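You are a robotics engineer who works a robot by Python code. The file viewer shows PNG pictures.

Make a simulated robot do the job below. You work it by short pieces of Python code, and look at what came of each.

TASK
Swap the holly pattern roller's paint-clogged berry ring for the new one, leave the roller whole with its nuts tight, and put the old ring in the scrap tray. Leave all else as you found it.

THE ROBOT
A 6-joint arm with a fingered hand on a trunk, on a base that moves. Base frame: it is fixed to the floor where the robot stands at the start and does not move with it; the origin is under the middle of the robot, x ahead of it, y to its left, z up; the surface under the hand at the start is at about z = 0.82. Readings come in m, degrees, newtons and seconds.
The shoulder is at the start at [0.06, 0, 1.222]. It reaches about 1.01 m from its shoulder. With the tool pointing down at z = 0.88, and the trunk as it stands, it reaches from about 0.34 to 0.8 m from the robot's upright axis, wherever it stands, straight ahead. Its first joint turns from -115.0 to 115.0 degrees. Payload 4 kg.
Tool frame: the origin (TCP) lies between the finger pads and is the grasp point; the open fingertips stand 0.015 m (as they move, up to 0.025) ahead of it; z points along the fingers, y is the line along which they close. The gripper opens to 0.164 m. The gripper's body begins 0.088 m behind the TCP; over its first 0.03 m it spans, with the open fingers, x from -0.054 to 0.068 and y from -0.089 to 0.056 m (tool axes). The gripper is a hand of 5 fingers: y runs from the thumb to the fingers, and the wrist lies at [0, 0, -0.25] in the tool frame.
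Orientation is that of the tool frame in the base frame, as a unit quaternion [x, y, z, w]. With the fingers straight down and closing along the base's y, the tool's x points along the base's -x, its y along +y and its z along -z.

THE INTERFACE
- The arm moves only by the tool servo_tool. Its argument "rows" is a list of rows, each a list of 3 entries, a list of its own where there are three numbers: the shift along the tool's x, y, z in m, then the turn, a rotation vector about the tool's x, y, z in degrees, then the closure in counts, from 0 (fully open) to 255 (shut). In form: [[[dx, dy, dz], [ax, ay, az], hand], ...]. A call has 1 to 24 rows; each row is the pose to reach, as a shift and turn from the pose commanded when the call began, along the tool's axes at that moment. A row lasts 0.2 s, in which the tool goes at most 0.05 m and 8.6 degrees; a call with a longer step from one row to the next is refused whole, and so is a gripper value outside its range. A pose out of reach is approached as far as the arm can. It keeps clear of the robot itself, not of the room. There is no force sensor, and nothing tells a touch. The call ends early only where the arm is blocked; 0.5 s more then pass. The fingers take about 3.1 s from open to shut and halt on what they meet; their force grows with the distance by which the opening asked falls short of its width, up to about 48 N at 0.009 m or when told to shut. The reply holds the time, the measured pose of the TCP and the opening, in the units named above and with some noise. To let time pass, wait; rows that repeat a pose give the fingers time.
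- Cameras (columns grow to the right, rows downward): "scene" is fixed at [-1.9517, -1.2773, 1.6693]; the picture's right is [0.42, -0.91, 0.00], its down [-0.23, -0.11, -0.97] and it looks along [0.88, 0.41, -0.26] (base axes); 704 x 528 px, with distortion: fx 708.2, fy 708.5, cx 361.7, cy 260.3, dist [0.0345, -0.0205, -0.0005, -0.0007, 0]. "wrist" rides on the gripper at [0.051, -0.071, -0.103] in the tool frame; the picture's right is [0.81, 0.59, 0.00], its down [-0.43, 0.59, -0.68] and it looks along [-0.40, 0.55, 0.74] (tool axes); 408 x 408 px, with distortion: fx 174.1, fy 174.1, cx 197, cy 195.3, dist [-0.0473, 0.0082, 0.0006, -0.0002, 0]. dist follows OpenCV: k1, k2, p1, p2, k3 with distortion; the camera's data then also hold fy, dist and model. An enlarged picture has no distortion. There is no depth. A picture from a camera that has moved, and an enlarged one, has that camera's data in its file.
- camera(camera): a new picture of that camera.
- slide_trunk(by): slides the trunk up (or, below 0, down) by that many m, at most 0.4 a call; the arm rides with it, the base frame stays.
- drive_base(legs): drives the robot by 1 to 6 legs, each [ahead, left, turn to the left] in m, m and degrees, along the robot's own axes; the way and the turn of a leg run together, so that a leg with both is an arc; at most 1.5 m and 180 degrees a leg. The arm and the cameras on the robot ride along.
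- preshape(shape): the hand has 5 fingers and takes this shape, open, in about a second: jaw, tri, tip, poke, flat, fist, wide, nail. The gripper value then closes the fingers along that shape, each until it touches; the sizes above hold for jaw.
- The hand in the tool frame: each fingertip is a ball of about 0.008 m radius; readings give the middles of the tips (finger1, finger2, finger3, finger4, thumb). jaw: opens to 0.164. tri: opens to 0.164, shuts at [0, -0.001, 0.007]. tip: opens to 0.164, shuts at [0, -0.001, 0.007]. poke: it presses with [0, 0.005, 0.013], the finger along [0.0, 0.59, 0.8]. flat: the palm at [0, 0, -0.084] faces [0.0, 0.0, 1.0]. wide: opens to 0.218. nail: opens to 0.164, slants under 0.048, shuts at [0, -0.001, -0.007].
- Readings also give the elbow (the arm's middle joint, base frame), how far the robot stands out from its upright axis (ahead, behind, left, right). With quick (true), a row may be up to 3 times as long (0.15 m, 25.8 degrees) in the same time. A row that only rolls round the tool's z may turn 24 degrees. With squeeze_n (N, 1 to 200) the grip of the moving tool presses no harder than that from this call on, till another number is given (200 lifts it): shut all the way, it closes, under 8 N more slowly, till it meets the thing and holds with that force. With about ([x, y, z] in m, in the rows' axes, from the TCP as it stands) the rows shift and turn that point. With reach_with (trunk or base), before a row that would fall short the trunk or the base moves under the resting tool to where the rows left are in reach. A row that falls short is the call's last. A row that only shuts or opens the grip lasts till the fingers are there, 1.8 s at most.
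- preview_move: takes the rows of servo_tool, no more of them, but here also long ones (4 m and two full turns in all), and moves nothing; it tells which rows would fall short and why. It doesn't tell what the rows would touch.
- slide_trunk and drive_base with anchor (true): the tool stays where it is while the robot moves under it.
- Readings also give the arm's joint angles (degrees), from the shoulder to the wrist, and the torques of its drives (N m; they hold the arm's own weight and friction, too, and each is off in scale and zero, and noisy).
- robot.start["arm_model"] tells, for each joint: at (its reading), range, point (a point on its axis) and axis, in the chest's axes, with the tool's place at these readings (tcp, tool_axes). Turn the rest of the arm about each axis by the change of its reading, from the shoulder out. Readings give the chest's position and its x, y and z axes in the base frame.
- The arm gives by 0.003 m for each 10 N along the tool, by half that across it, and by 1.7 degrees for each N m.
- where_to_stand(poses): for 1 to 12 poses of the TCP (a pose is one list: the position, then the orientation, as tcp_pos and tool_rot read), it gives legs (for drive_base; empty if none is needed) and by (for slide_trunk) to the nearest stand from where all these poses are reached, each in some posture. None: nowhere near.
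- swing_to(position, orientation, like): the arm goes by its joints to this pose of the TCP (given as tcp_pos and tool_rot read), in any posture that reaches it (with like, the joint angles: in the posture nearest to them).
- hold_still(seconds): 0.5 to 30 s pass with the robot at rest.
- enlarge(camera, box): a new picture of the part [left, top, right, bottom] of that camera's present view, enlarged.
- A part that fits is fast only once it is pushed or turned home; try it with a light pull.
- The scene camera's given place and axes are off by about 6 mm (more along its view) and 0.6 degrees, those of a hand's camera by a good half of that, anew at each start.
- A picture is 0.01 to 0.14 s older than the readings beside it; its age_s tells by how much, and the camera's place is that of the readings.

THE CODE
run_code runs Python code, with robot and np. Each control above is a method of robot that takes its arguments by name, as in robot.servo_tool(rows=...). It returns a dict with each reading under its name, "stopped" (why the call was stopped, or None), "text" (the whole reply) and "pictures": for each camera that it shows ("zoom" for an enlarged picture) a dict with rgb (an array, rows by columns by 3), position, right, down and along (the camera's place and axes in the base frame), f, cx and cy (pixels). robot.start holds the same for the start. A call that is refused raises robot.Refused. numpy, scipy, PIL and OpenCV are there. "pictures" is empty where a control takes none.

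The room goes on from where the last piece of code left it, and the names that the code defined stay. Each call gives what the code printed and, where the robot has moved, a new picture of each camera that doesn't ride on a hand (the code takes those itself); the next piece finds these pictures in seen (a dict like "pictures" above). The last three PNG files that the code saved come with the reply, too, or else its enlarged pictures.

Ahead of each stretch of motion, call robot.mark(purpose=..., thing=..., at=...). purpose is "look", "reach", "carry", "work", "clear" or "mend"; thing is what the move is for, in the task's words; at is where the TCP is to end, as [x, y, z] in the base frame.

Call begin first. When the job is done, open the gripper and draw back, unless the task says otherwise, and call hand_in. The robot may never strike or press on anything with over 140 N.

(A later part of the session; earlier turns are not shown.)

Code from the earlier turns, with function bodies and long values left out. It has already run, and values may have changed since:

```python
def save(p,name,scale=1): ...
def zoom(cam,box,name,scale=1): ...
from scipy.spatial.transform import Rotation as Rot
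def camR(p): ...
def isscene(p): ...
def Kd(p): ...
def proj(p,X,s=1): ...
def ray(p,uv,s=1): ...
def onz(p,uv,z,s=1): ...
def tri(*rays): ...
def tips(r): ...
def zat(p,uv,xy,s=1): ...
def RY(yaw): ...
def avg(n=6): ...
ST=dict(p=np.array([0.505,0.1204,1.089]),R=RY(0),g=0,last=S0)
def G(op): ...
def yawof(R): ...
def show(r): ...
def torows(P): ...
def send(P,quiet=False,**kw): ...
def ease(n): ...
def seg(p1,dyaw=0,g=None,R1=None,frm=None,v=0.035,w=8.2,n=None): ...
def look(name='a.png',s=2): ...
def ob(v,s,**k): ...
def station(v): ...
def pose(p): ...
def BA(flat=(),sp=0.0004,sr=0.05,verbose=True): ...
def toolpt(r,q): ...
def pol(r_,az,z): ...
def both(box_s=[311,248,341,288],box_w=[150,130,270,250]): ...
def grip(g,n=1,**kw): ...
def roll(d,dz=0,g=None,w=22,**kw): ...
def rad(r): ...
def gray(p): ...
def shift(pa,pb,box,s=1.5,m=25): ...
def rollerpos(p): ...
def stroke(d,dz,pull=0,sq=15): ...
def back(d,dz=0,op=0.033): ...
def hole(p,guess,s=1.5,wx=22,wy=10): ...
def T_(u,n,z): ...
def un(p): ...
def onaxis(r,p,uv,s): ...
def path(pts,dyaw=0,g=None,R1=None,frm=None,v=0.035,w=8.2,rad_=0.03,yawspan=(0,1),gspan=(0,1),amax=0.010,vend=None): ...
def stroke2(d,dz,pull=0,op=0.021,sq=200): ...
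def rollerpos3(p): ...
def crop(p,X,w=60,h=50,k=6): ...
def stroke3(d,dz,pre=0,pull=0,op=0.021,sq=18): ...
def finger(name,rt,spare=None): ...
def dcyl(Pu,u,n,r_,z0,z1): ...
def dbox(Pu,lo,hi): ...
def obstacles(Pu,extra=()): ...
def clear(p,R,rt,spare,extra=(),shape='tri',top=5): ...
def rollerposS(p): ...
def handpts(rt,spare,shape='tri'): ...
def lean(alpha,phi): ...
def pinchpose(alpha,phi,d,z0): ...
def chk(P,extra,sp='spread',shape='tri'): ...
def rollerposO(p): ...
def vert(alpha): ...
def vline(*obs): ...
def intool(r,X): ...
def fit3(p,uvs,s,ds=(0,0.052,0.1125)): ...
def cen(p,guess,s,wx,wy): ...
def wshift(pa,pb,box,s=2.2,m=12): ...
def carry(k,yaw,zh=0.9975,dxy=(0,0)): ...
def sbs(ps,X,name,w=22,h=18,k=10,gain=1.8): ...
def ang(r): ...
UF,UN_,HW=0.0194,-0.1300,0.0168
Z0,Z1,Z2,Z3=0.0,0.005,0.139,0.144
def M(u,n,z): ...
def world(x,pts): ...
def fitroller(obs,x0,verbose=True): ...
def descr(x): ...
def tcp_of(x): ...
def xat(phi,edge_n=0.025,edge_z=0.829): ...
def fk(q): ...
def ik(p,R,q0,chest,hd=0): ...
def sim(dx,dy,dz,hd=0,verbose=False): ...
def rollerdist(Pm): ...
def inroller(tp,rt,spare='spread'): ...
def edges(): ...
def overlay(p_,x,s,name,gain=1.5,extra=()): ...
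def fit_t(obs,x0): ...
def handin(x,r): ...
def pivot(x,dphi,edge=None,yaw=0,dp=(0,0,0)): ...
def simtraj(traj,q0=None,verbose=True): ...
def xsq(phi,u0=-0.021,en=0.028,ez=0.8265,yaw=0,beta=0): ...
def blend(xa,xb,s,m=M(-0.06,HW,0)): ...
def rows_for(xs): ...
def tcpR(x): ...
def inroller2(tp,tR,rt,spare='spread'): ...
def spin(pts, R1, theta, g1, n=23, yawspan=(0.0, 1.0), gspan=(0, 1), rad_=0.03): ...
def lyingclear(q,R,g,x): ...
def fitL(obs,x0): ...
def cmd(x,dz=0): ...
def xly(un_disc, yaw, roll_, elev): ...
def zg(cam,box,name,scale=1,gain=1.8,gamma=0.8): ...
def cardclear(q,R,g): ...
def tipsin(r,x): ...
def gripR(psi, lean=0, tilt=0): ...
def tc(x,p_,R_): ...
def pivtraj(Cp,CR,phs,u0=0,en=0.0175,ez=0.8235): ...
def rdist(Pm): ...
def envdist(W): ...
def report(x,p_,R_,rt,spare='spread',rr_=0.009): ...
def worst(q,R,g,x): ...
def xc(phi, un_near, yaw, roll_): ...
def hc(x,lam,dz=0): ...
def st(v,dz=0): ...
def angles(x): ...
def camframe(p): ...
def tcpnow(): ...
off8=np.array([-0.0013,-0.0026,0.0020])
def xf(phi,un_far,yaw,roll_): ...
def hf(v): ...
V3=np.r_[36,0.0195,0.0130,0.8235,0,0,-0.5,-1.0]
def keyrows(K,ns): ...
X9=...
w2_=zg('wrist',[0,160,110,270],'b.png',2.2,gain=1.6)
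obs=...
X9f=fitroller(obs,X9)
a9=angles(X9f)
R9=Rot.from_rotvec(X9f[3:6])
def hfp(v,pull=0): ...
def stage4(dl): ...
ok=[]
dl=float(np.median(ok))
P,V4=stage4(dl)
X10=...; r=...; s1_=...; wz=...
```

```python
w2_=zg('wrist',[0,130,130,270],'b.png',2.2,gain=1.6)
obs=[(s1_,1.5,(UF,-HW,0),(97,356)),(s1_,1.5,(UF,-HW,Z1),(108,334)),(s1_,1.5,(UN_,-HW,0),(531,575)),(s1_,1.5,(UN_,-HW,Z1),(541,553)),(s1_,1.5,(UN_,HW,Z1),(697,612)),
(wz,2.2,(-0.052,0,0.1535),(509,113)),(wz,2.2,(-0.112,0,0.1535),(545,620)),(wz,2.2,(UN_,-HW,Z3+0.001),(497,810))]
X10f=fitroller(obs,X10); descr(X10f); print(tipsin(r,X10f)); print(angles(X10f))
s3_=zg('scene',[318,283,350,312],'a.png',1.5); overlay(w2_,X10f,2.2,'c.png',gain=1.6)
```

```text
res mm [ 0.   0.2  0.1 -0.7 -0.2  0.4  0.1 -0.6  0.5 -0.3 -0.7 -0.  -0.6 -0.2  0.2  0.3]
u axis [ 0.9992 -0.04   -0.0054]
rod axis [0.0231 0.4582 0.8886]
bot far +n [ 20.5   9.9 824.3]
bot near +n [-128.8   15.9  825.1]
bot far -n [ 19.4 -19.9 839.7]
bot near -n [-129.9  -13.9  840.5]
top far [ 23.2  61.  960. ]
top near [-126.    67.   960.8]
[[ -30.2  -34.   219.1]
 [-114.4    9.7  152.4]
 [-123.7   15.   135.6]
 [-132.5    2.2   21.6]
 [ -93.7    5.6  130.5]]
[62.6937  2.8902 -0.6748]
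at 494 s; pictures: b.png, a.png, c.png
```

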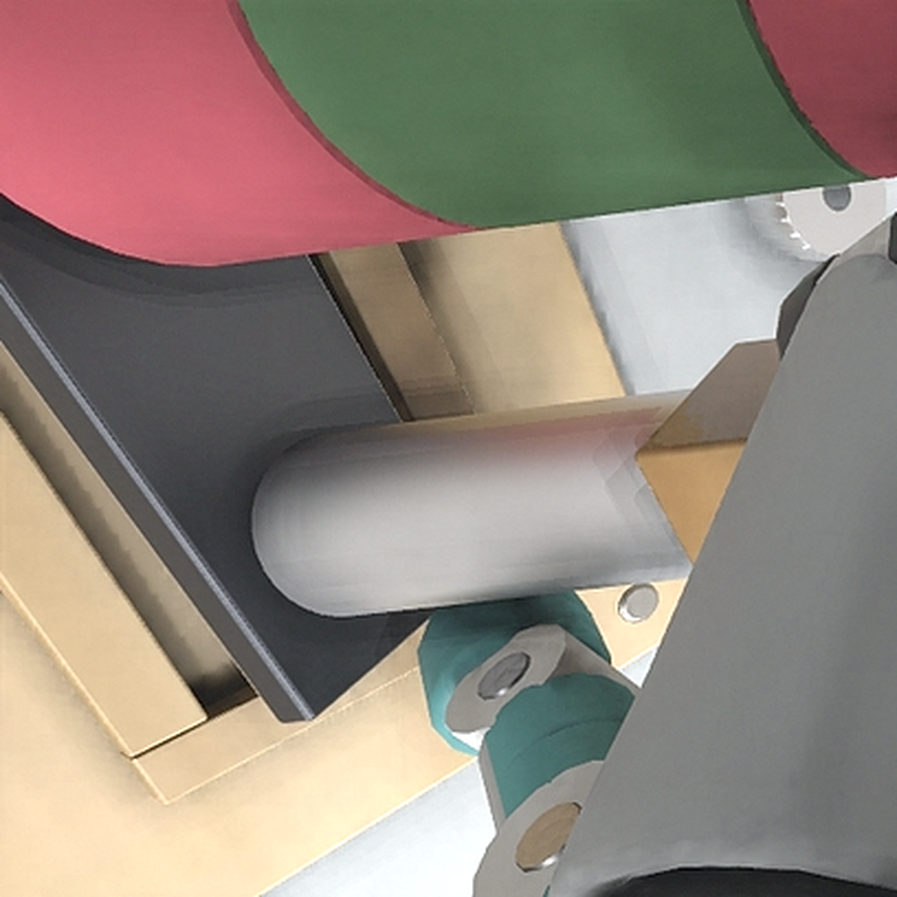

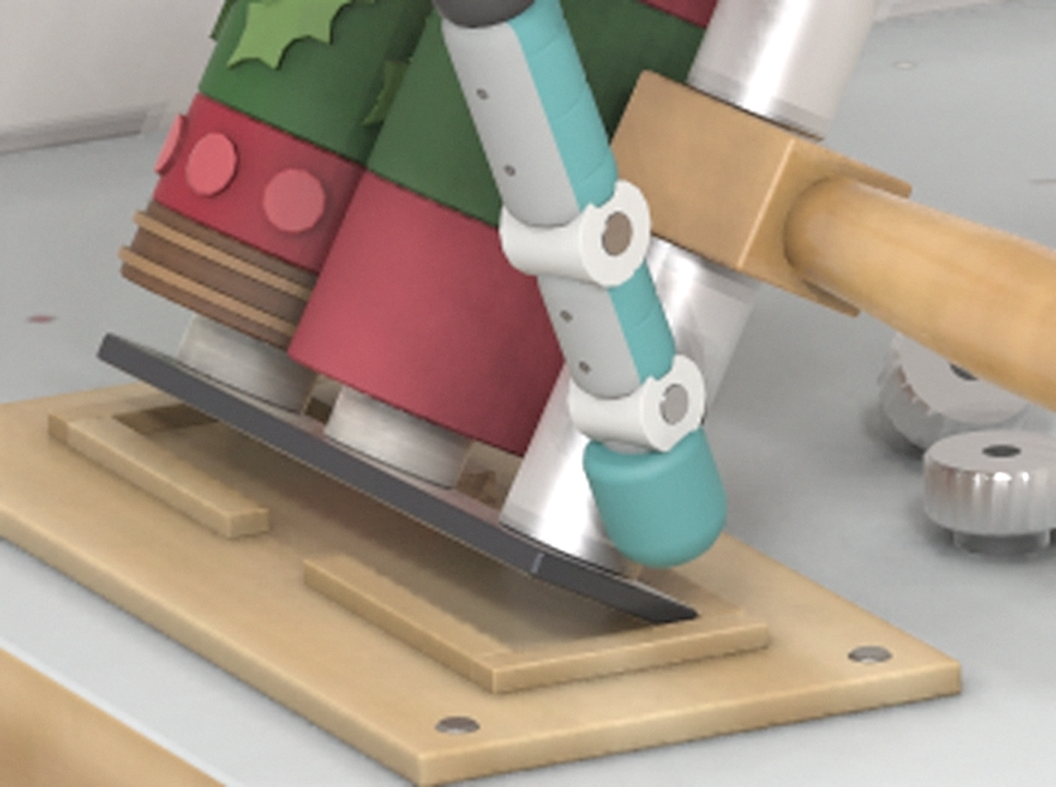

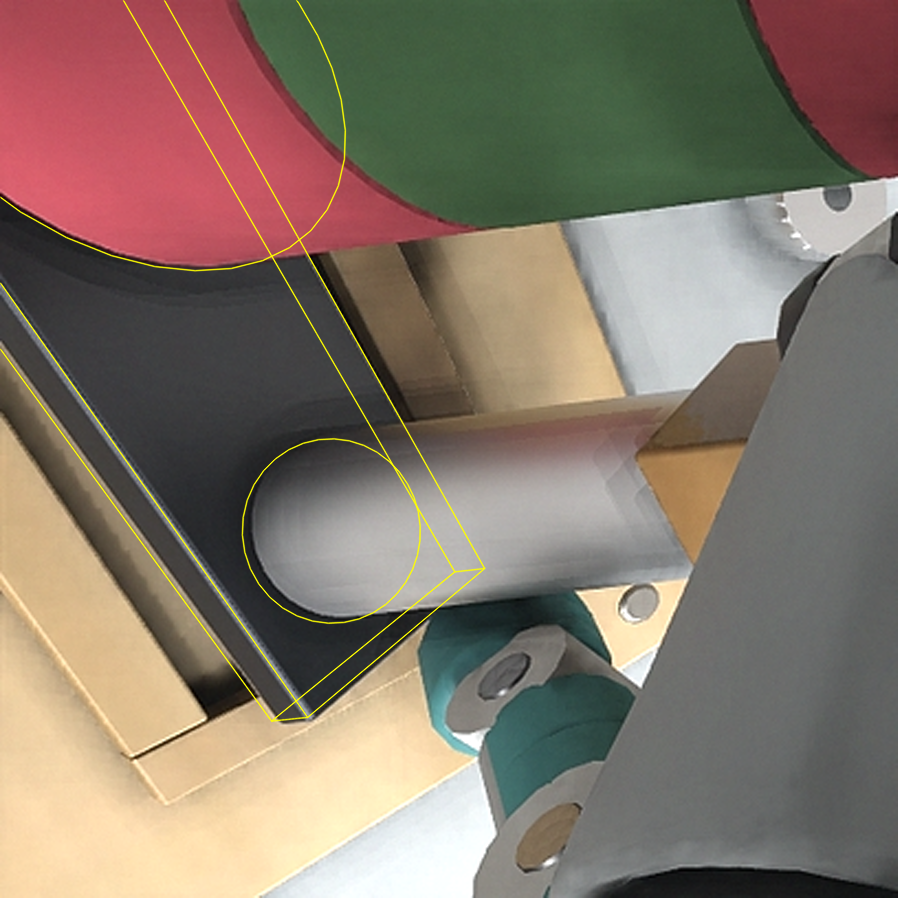

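```python
r=send([(ST['p'],ST['R'],G(0.010))],squeeze_n=10); print(r['fingertips'])
V5=V4.copy(); V5[0]=70; V5[1]=0.0115; V5[2]=0.016; V5[8]=0.0005
P=[hfp(v[:8],v[8]) for v in keyrows([V4,V5],[5])]
robot.mark(purpose='mend',thing='holly pattern roller',at=[float(v) for v in P[-1][0]])
r=send(P); print(r['fingertips'])
import time; time.sleep(1.0)
s1_=zg('scene',[318,283,350,312],'a.png',1.5); wz=zg('wrist',[140,90,270,240],'c.png',2.2,gain=1.4); w2_=zg('wrist',[0,130,130,270],'b.png',2.2,gain=1.6)
```

```text
t 494.9 stop None tcp [0.4511, -0.1087, 0.9552] err mm [-1.  -1.7  1.7] rot err [ 0.08  0.18 -0.12] open 0.015
  j [6.5, 10.9, 0.0, 128.9, 18.7, -26.4, 55.5] tq [0.7, -16.4, 0.81, -9.35, -0.03, -1.91, -0.09]
[[0.1054, -0.0342, -0.0035], [0.0069, 0.0107, 0.005], [-0.0114, 0.0117, 0.0058], [-0.1053, -0.0344, -0.0038], [0.0005, -0.014, 0.0056]]
t 496.5 stop None tcp [0.435, -0.0997, 0.9604] err mm [ 0.2 -0.1  2.3] rot err [ 0.21 -0.51 -0.01] open 0.0147
  j [4.9, 11.1, 0.0, 134.3, 17.0, -40.2, 56.1] tq [3.09, -11.42, 0.92, -4.52, 0.63, -0.57, -0.12]
[[0.0987, -0.0322, -0.0002], [0.0083, 0.0103, 0.006], [-0.0138, 0.0108, 0.0066], [-0.0976, -0.0311, 0.0018], [-0.0001, -0.0154, 0.0066]]
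at 497 s; pictures: scene, a.png, c.png, b.png
```

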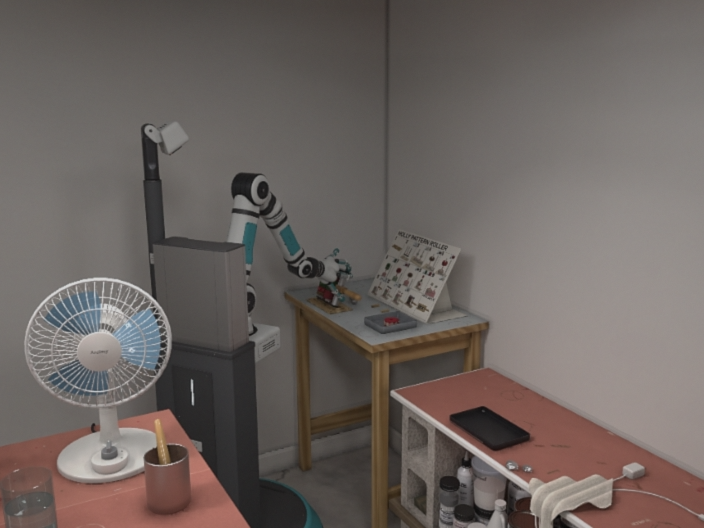

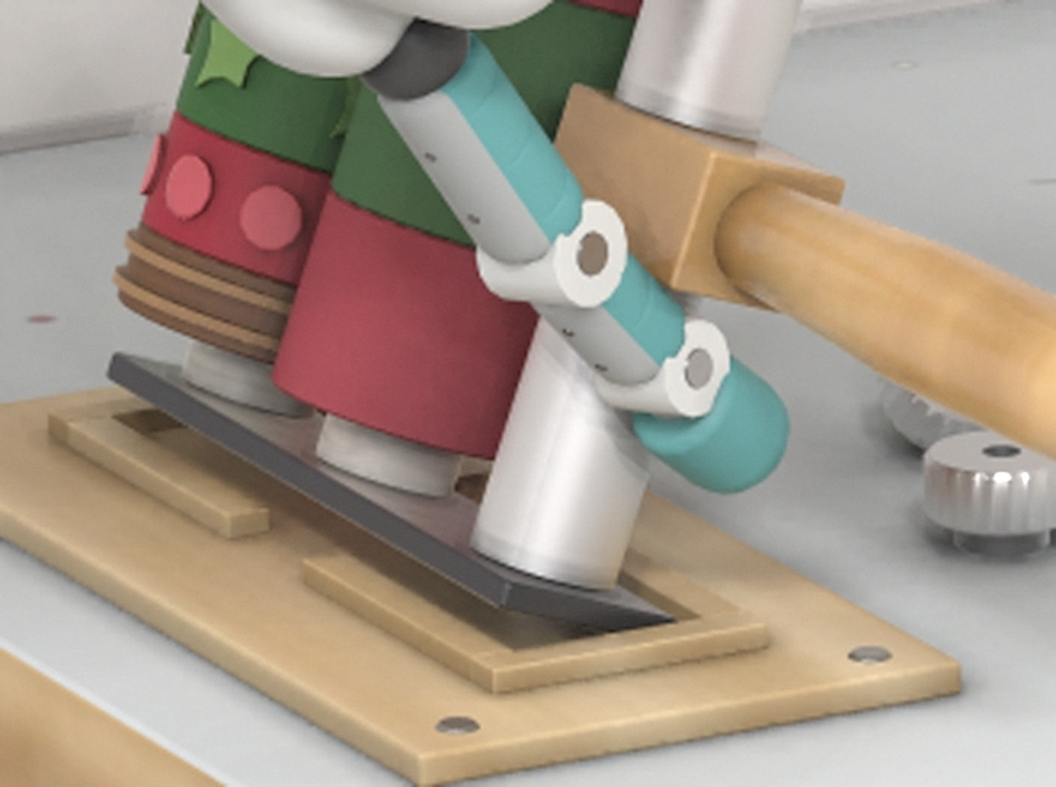

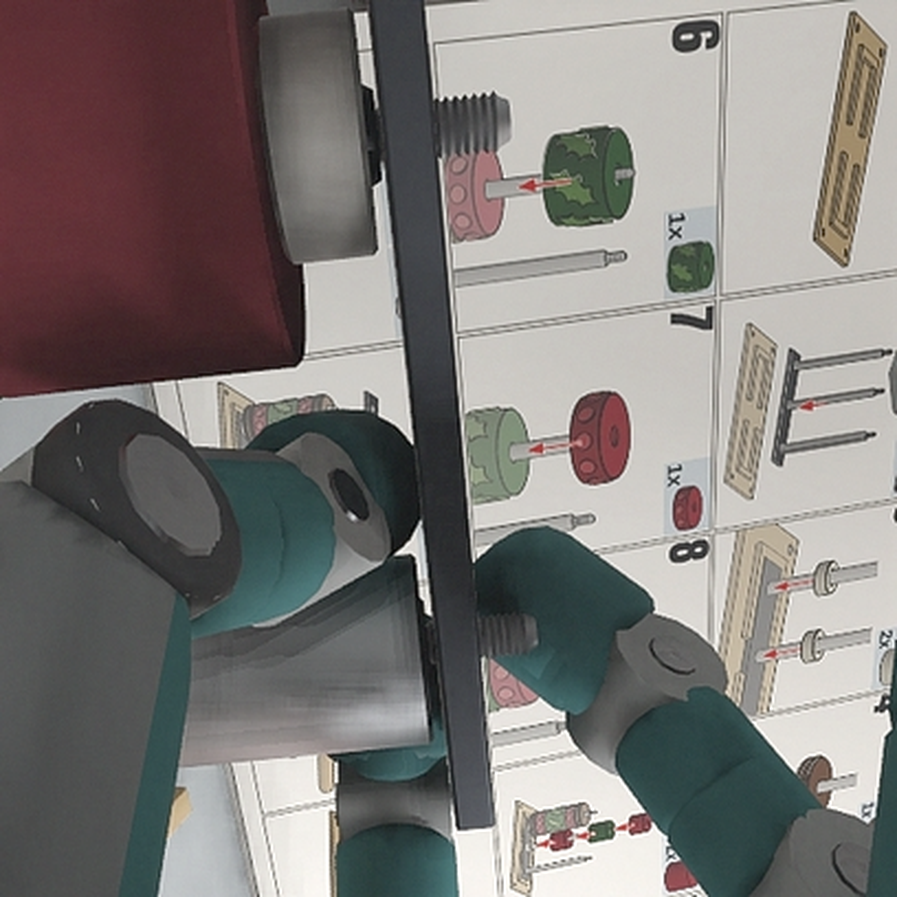

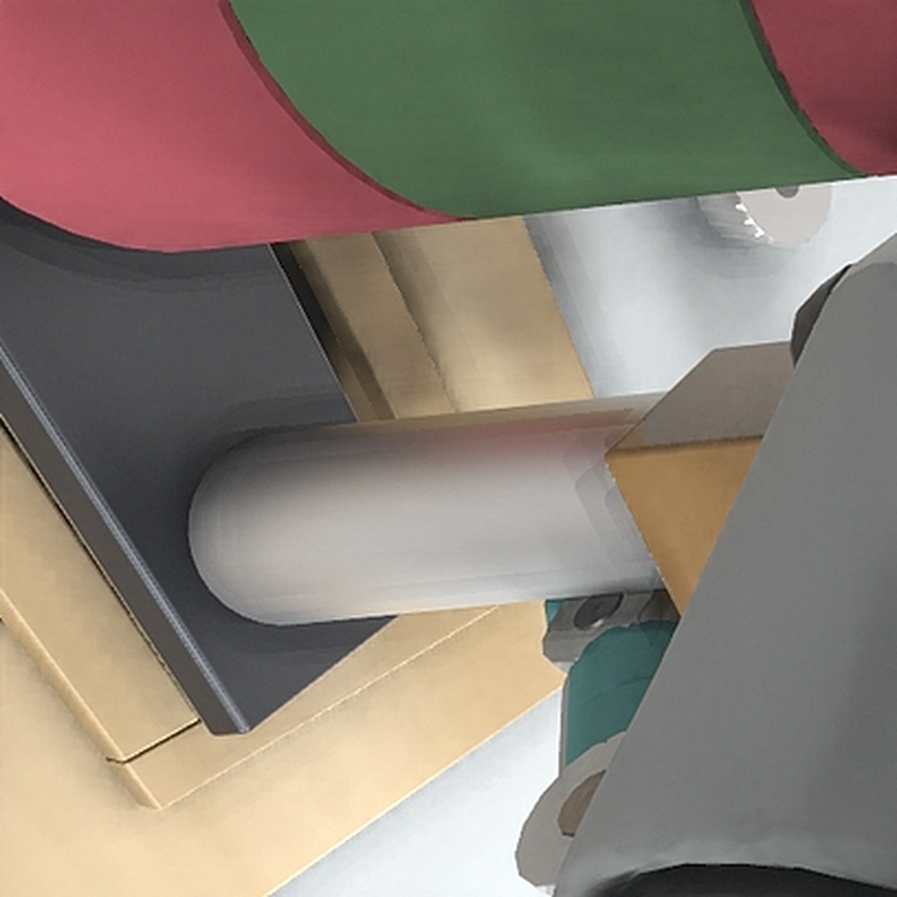

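```python
s1b=zg('scene',[318,283,350,312],'a.png',1.5); print('still?',np.abs(np.asarray(s1b['rgb'],float)-np.asarray(s1_['rgb'],float)).mean())
obs=[(s1_,1.5,(UF,-HW,0),(107,374)),(s1_,1.5,(UF,-HW,Z1),(115,352)),(s1_,1.5,(UN_,-HW,0),(501,607)),(s1_,1.5,(UN_,-HW,Z1),(508,584)),
(wz,2.2,(-0.052,0,0.1535),(511,118)),(wz,2.2,(-0.112,0,0.1535),(538,632)),(w2_,2.2,(UN_,-HW,0),(211,735)),(w2_,2.2,(UN_,-HW,Z1),(249,732))]
X11=fitroller(obs,X10); descr(X11); print(tipsin(r,X11)); print(angles(X11))
R11=Rot.from_rotvec(X11[3:6])
print(np.round(R11.inv().apply(np.array(r['tcp_pos'])-X11[:3])*[1000,-1000,1000],1),np.round((R11.inv()*Rot.from_quat(r['tool_rot'])*gripR(30,0,0).inv()).as_rotvec(degrees=True),1))
sA=zoom('scene',[305,250,390,318],'b.png',1.5); overlay(sA,X11,1.5,'b.png'); sc=zg('scene',[250,200,420,350],'c.png',1.5,gain=1.3)
```

```text
still? 0.799571608946609
res mm [-0.1  0.7  0.  -0.2  0.1  0.5  0.4 -0.5  0.3  0.3  0.4 -0.4 -0.3  0.1 -0.  -0.1]
u axis [ 1.      0.0074 -0.0014]
rod axis [-0.0013  0.3479  0.9375]
bot far +n [ 17.8  12.7 824.4]
bot near +n [-131.6   11.6  824.6]
bot far -n [ 18.  -18.8 836.1]
bot near -n [-131.4  -19.9  836.3]
top far [ 17.7  47.  965.3]
top near [-131.7   45.9  965.5]
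[[ -33.5  -24.5  208.8]
 [-108.7   10.7  152.9]
 [-119.2   15.9  134.1]
 [-125.1   18.3   40.5]
 [ -91.2    6.6  132.6]]
[69.6395 -0.2093 -0.2269]
[-106.     4.2  140.2] [-3.2 -0.  18.6]
at 497 s; pictures: a.png, b.png, c.png
```

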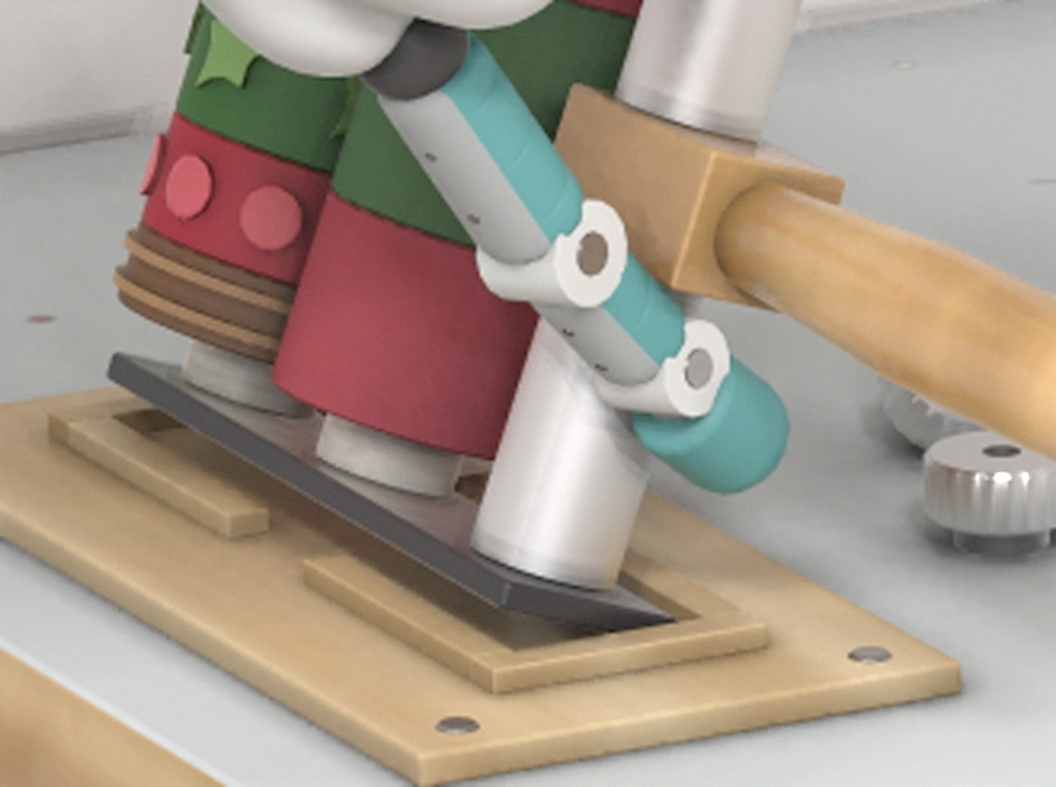

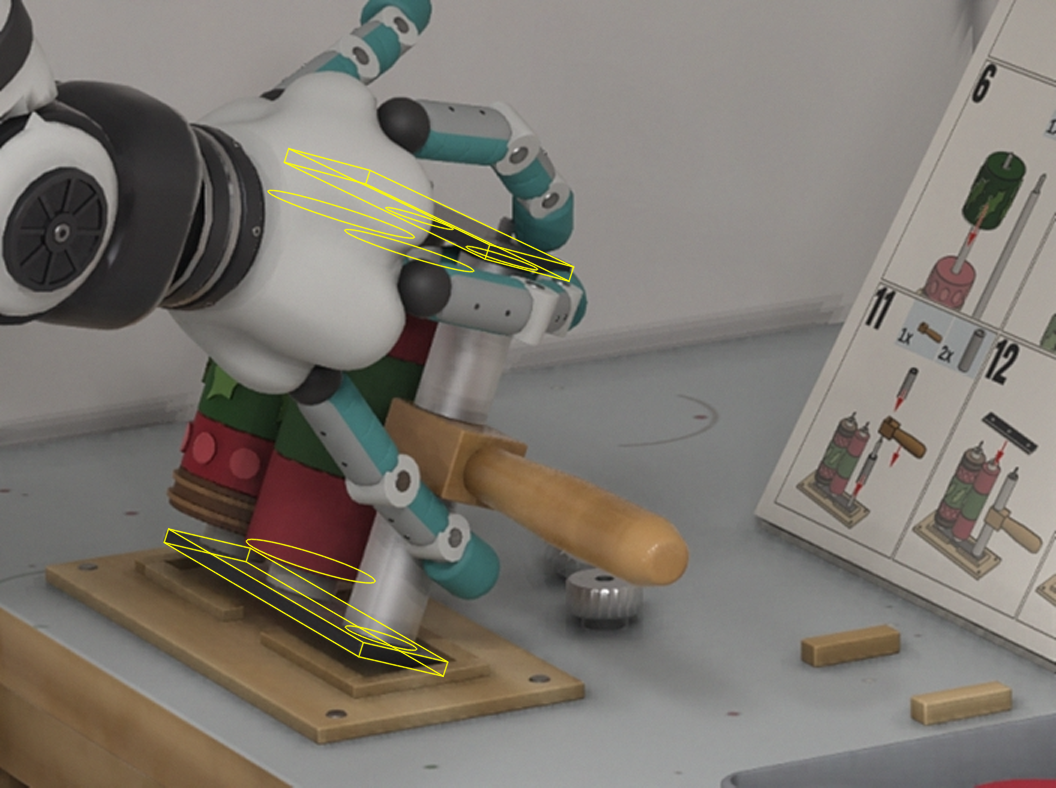

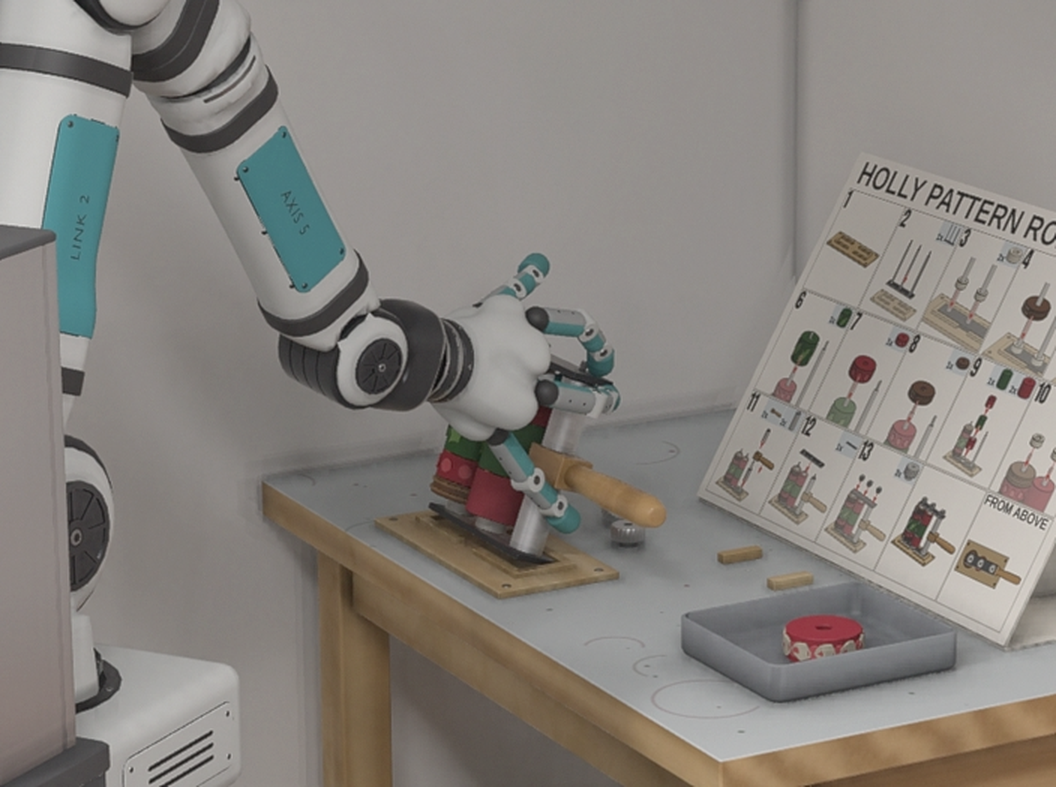

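```python
r=send([(ST['p'],ST['R'],G(0.016))]); print(r['fingertips'])
PIVm=M(-0.106,0.008,0.1415)
def hq(v):
    # as hfp, plus v[9]: extra tilt of the hand about the cradle
    p_,R_,g_=hfp(v[:8],v[8]); x=xf(v[0],v[1:4],v[4],v[5]); Rx=Rot.from_rotvec(x[3:6]); c_=world(x,PIVm+[0.0034,0.003,0])[0]-off8
    D=Rot.from_rotvec(Rx.apply([1,0,0])*np.radians(v[9])); return (c_+D.apply(p_-c_),D*R_,g_)
V5=np.r_[V5[:9],0]; V6=V5.copy(); V6[0]=73; V6[1]=0.0105; V6[2]=0.0165; V6[8]=0.003; V6[9]=11
P=[hq(v) for v in keyrows([V5,V6],[6])]
pv=robot.preview_move(rows=torows(P)); print(pv['text'].split('\n')[0][:160])
robot.mark(purpose='mend',thing='holly pattern roller',at=[float(v) for v in P[-1][0]])
r=send(P); print(r['fingertips'])
time.sleep(1.0)
s1_=zg('scene',[318,283,350,312],'a.png',1.5); wz=zg('wrist',[140,90,270,240],'c.png',2.2,gain=1.4); w2_=zg('wrist',[0,130,130,270],'b.png',2.2,gain=1.6)
```

```text
t 498.1 stop None tcp [0.4332, -0.1014, 0.958] err mm [-1.6 -1.8 -0.1] rot err [ 0.03  0.18 -0.03] open 0.0152
  j [5.0, 11.1, 0.0, 134.4, 17.3, -39.9, 55.6] tq [1.14, -14.69, 0.74, -7.66, -0.1, -1.72, -0.02]
[[0.1118, -0.0353, -0.0098], [0.0093, 0.0143, 0.007], [-0.0118, 0.0133, 0.0069], [-0.1116, -0.0359, -0.0103], [0.0002, -0.0169, 0.0069]]
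every row is in reach
t 499.9 stop None tcp [0.4293, -0.0993, 0.9623] err mm [-0.4 -2.1 -0.4] rot err [ 0.14  0.16 -0.22] open 0.0151
  j [5.6, 6.9, 0.0, 132.6, 20.7, -26.4, 54.1] tq [2.03, -15.42, 0.59, -10.25, 0.07, -2.59, -0.09]
[[0.1118, -0.0353, -0.0098], [0.0104, 0.0116, 0.006], [-0.0113, 0.0131, 0.0071], [-0.1122, -0.0359, -0.0114], [0.0002, -0.0169, 0.0069]]
at 500 s; pictures: scene, a.png, c.png, b.png
```

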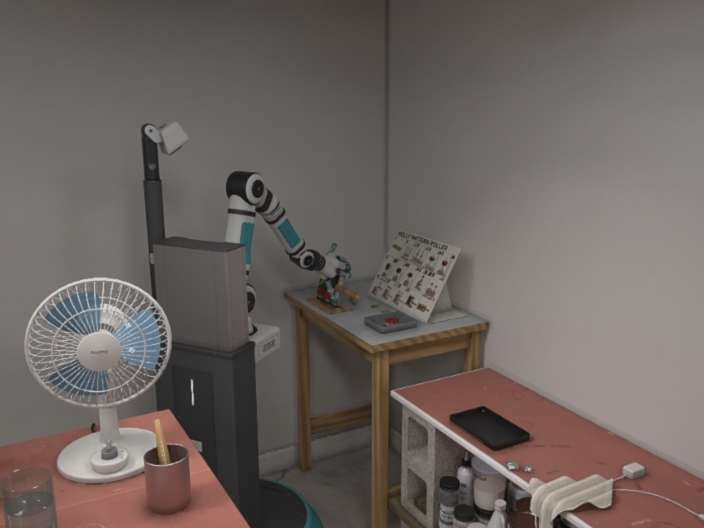

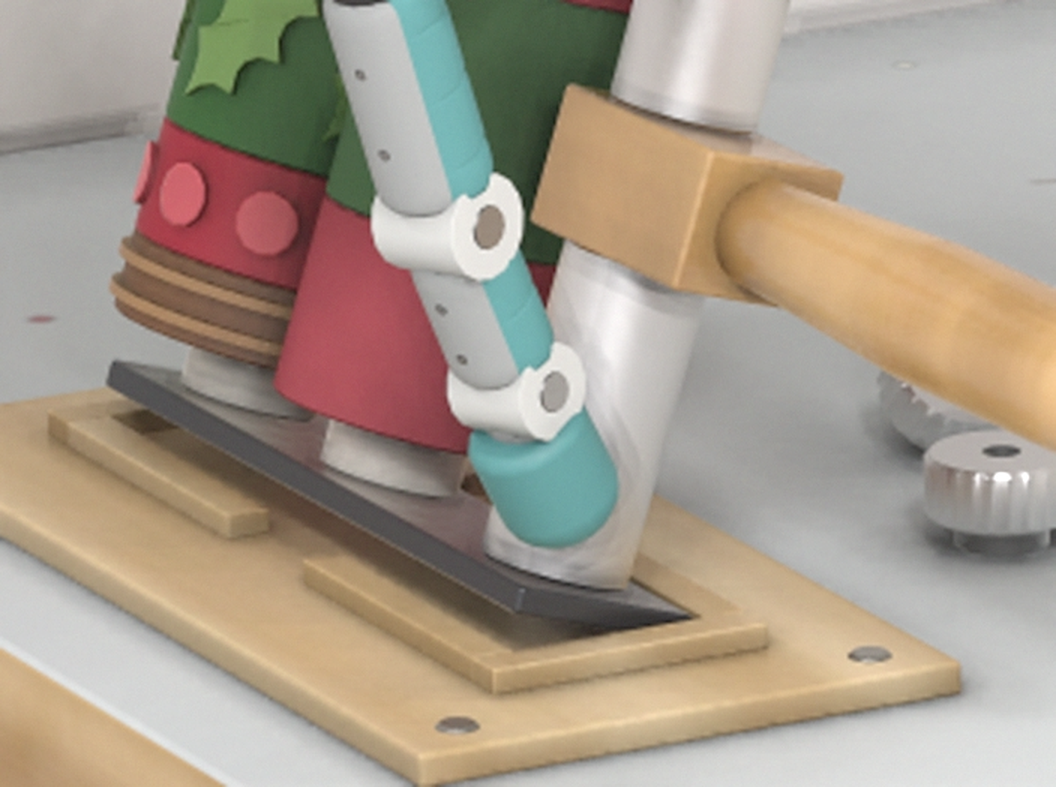

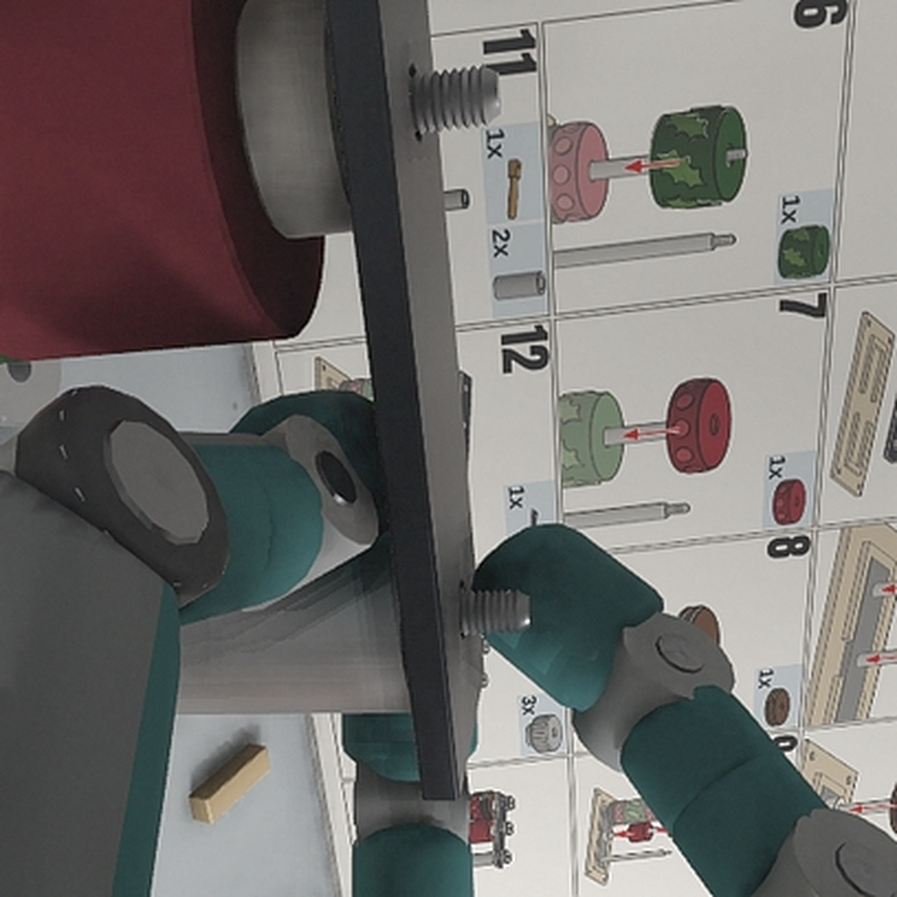

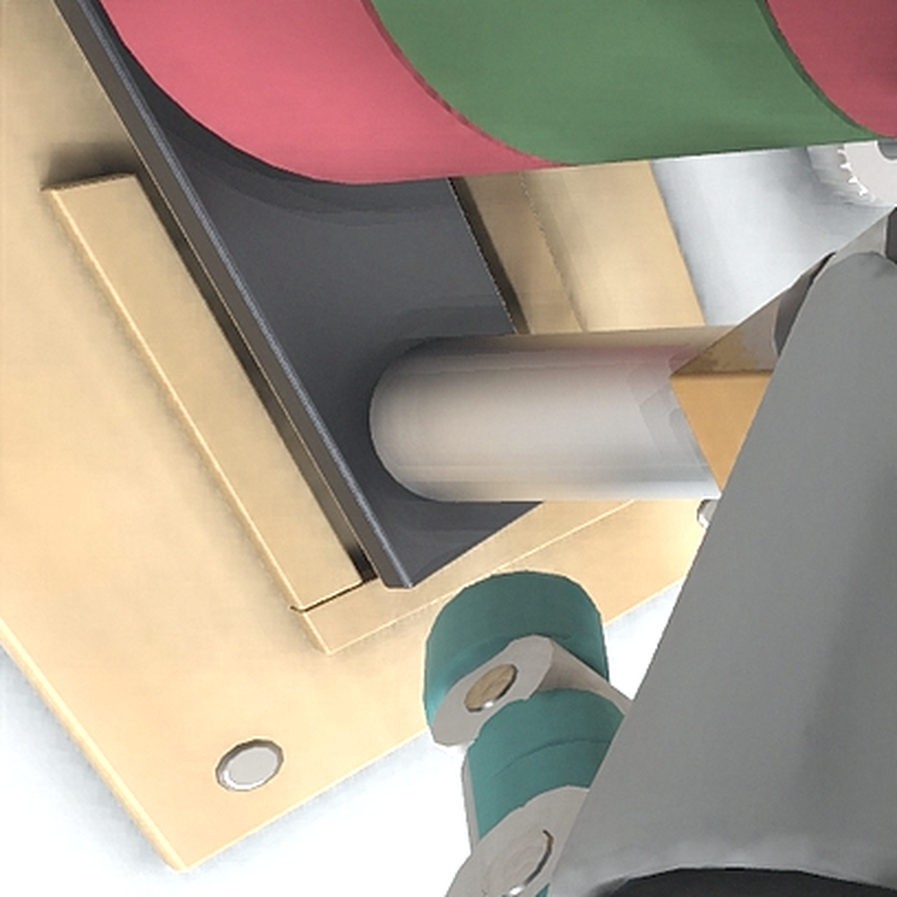

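```python
obs=[(s1_,1.5,(UF,-HW,0),(107,382)),(s1_,1.5,(UF,-HW,Z1),(114,360)),(s1_,1.5,(UN_,-HW,0),(515,612)),(s1_,1.5,(UN_,-HW,Z1),(522,587)),(s1_,1.5,(UN_,HW,Z1),(696,616)),
(wz,2.2,(-0.052,0,0.1535),(497,96)),(wz,2.2,(-0.112,0,0.1535),(528,609)),(w2_,2.2,(UN_,-HW,0),(382,588)),(w2_,2.2,(UN_,-HW,Z1),(412,588))]
X12=fitroller(obs,X11); descr(X12); print(tipsin(r,X12)); print(angles(X12))
R12=Rot.from_rotvec(X12[3:6])
print(np.round(R12.inv().apply(np.array(r['tcp_pos'])-X12[:3])*[1000,-1000,1000],1),np.round((R12.inv()*Rot.from_quat(r['tool_rot'])*gripR(30,0,0).inv()).as_rotvec(degrees=True),1))
w3_=zg('wrist',[0,40,110,170],'b.png',2.2,gain=1.8); sA=zg('scene',[335,262,365,285],'a.png',1.5)
```

```text
res mm [-0.1  0.6  0.  -0.4  0.6  0.5  0.8 -0.2  0.3  0.2  0.6 -0.2  0.7 -0.1 -0.4  0.1 -0.8  0.1]
u axis [ 0.9999 -0.014  -0.0009]
rod axis [0.0052 0.3152 0.949 ]
bot far +n [ 19.2  13.4 824. ]
bot near +n [-130.2   15.5  824.1]
bot far -n [ 18.8 -18.5 834.6]
bot near -n [-130.6  -16.4  834.7]
top far [ 19.8  42.9 966. ]
top near [-129.6   44.9  966.1]
[[ -32.2  -24.1  224. ]
 [-114.     9.3  153.9]
 [-125.1   11.6  135.3]
 [-136.9  -17.9   26.1]
 [ -94.8    1.5  131.8]]
[71.6245  0.9506 -0.1552]
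[-111.     0.3  140.1] [ 7.2 -1.8 17.1]
at 500 s; pictures: b.png, a.png
```

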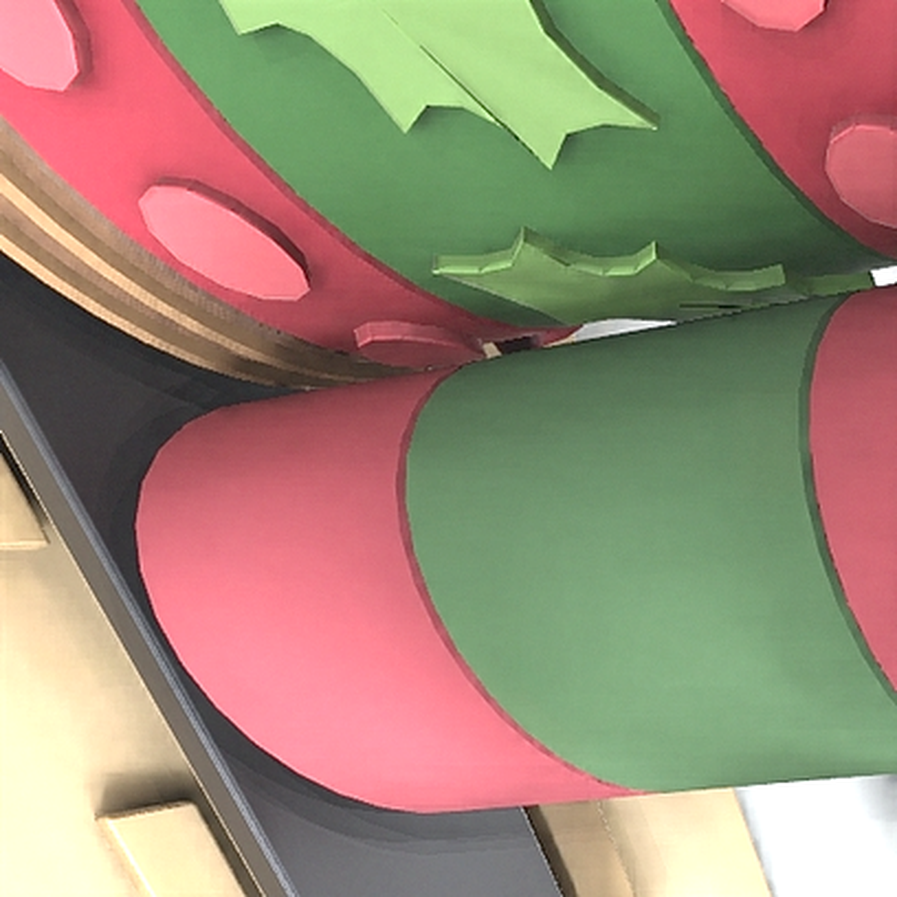

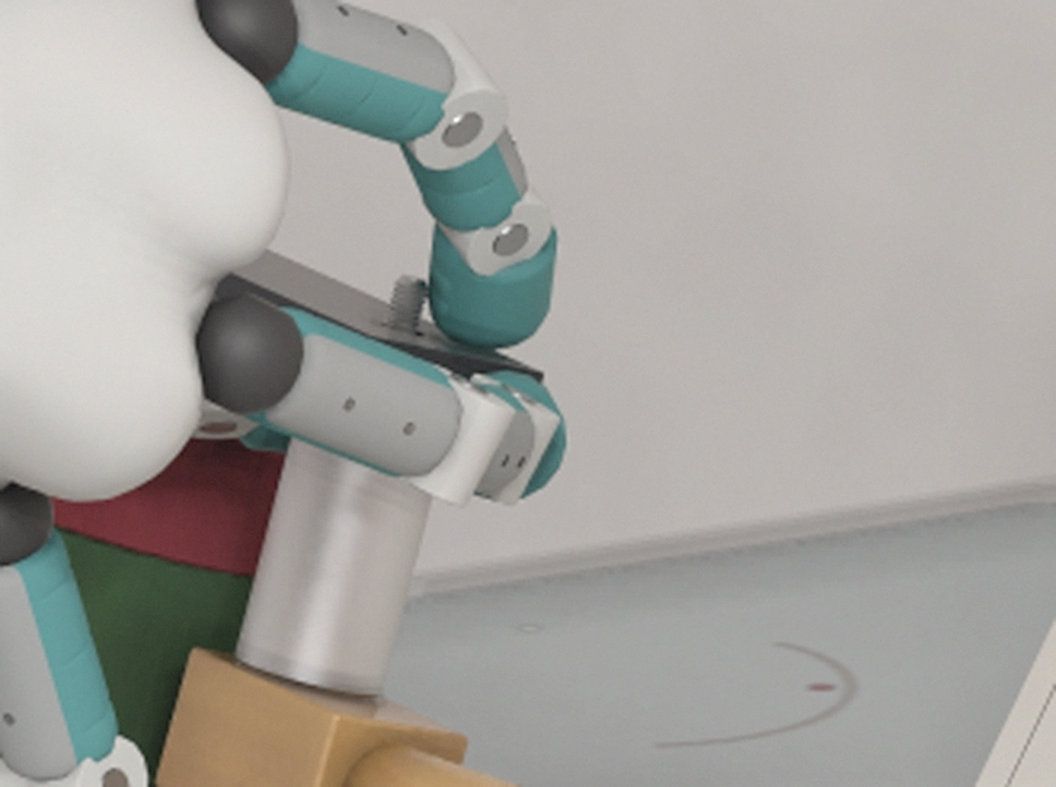

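```python
V7=V6.copy(); V7[0]=77; V7[1]=0.0075; V7[2]=0.0170; V7[8]=0.003; V7[9]=14.5
P=[hq(v) for v in keyrows([V6,V7],[4])]
robot.mark(purpose='mend',thing='holly pattern roller',at=[float(v) for v in P[-1][0]])
r=send(P); print(r['fingertips'])
time.sleep(1.0)
s1_=zg('scene',[318,283,350,312],'a.png',1.5); wz=zg('wrist',[140,90,270,240],'c.png',2.2,gain=1.4); w2_=zg('wrist',[0,130,130,270],'b.png',2.2,gain=1.6)
```

```text
t 501.2 stop None tcp [0.4204, -0.0938, 0.9642] err mm [-0.   0.4 -0.2] rot err [ 0.34 -0.07 -0.01] open 0.0159
  j [5.1, 5.7, 0.0, 134.5, 20.8, -27.7, 54.5] tq [4.06, -15.99, 0.85, -10.21, 0.35, -2.8, -0.17]
[[0.1118, -0.0353, -0.0098], [0.0106, 0.0125, 0.0071], [-0.0104, 0.0128, 0.0056], [-0.1122, -0.0359, -0.0114], [0.0002, -0.0169, 0.0069]]
at 501 s; pictures: scene, a.png, c.png, b.png
```

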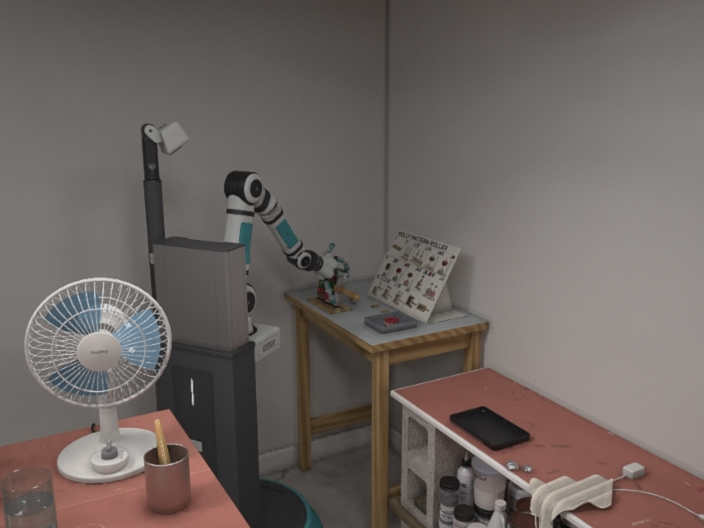

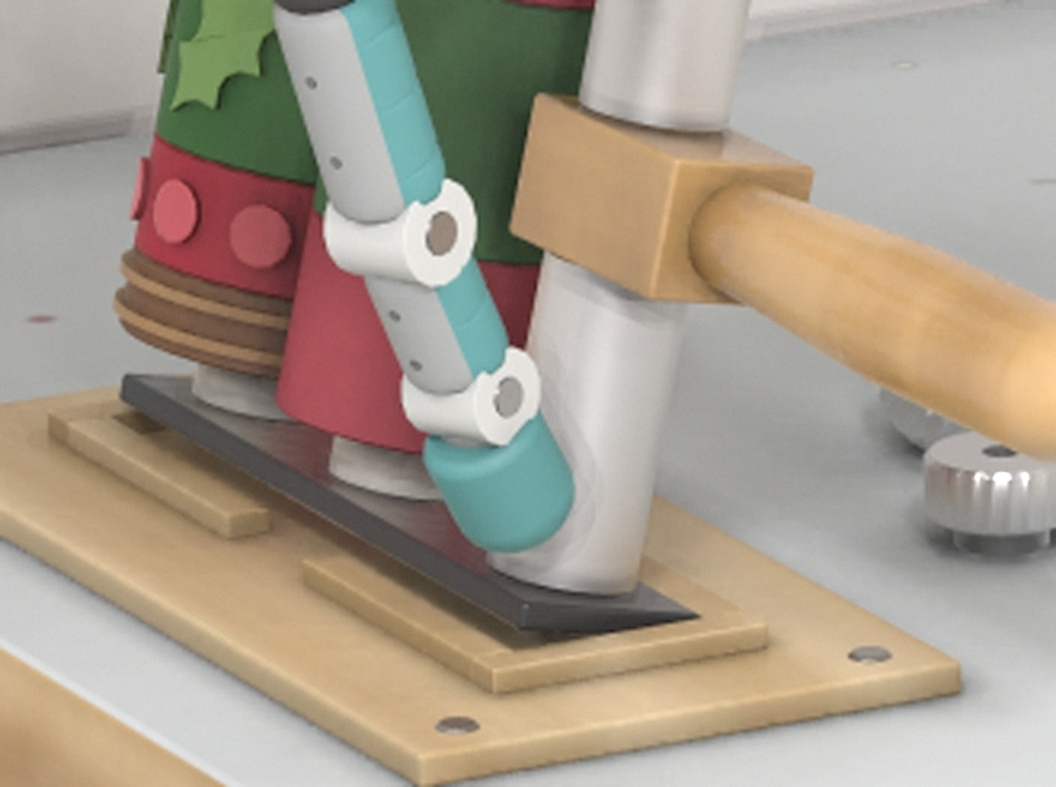

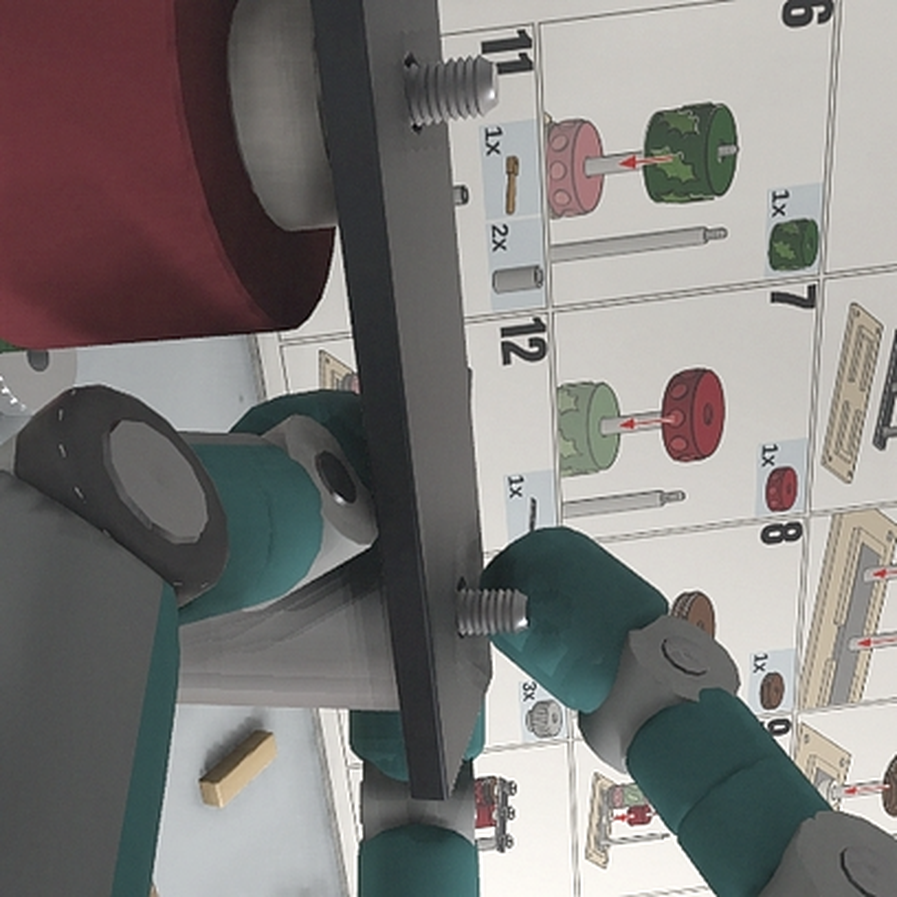

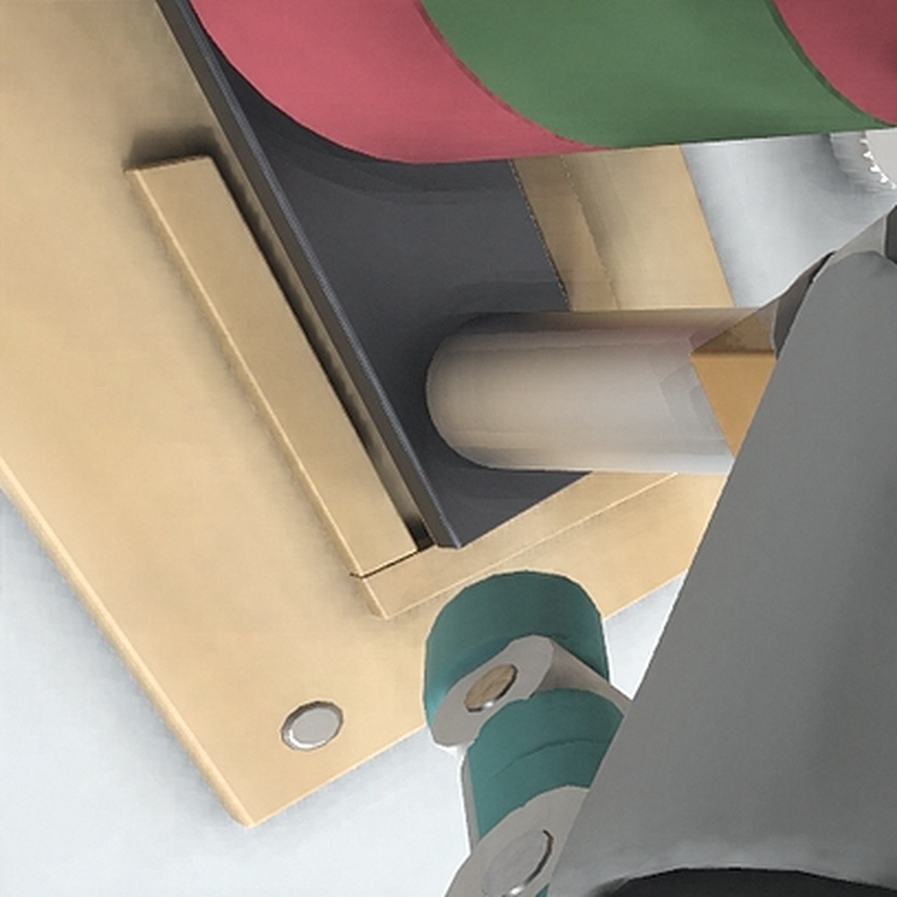

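```python
V8=V7.copy(); V8[0]=83; V8[1]=0.0085; V8[8]=0.0025
V9=V8.copy(); V9[0]=91; V9[1]=0.0115; V9[8]=0.001
P=[hq(v) for v in keyrows([V7,V8,V9],[4,6])]
pv=robot.preview_move(rows=torows(P)); print(pv['text'].split('\n')[0][:160])
robot.mark(purpose='mend',thing='holly pattern roller',at=[float(v) for v in P[-1][0]])
r=send(P); print(r['fingertips'])
time.sleep(1.0)
s1_=zg('scene',[318,283,350,312],'a.png',1.5); wz=zg('wrist',[140,90,270,240],'c.png',2.2,gain=1.4); w2_=zg('wrist',[0,130,130,270],'b.png',2.2,gain=1.6)
```

```text
every row is in reach
t 503.7 stop None tcp [0.3924, -0.0708, 0.9632] err mm [-1.5 -0.5  0.8] rot err [ 0.09 -0.09 -0.17] open 0.0154
  j [-0.4, 8.8, 0.0, 142.8, 21.6, -52.7, 53.5] tq [0.33, -13.09, 0.74, -6.83, -0.1, -1.89, -0.22]
[[0.1118, -0.0353, -0.0098], [0.01, 0.0134, 0.0077], [-0.0092, 0.0156, 0.0072], [-0.1122, -0.0359, -0.0114], [-0.0001, -0.0154, 0.0063]]
at 504 s; pictures: scene, a.png, c.png, b.png
```

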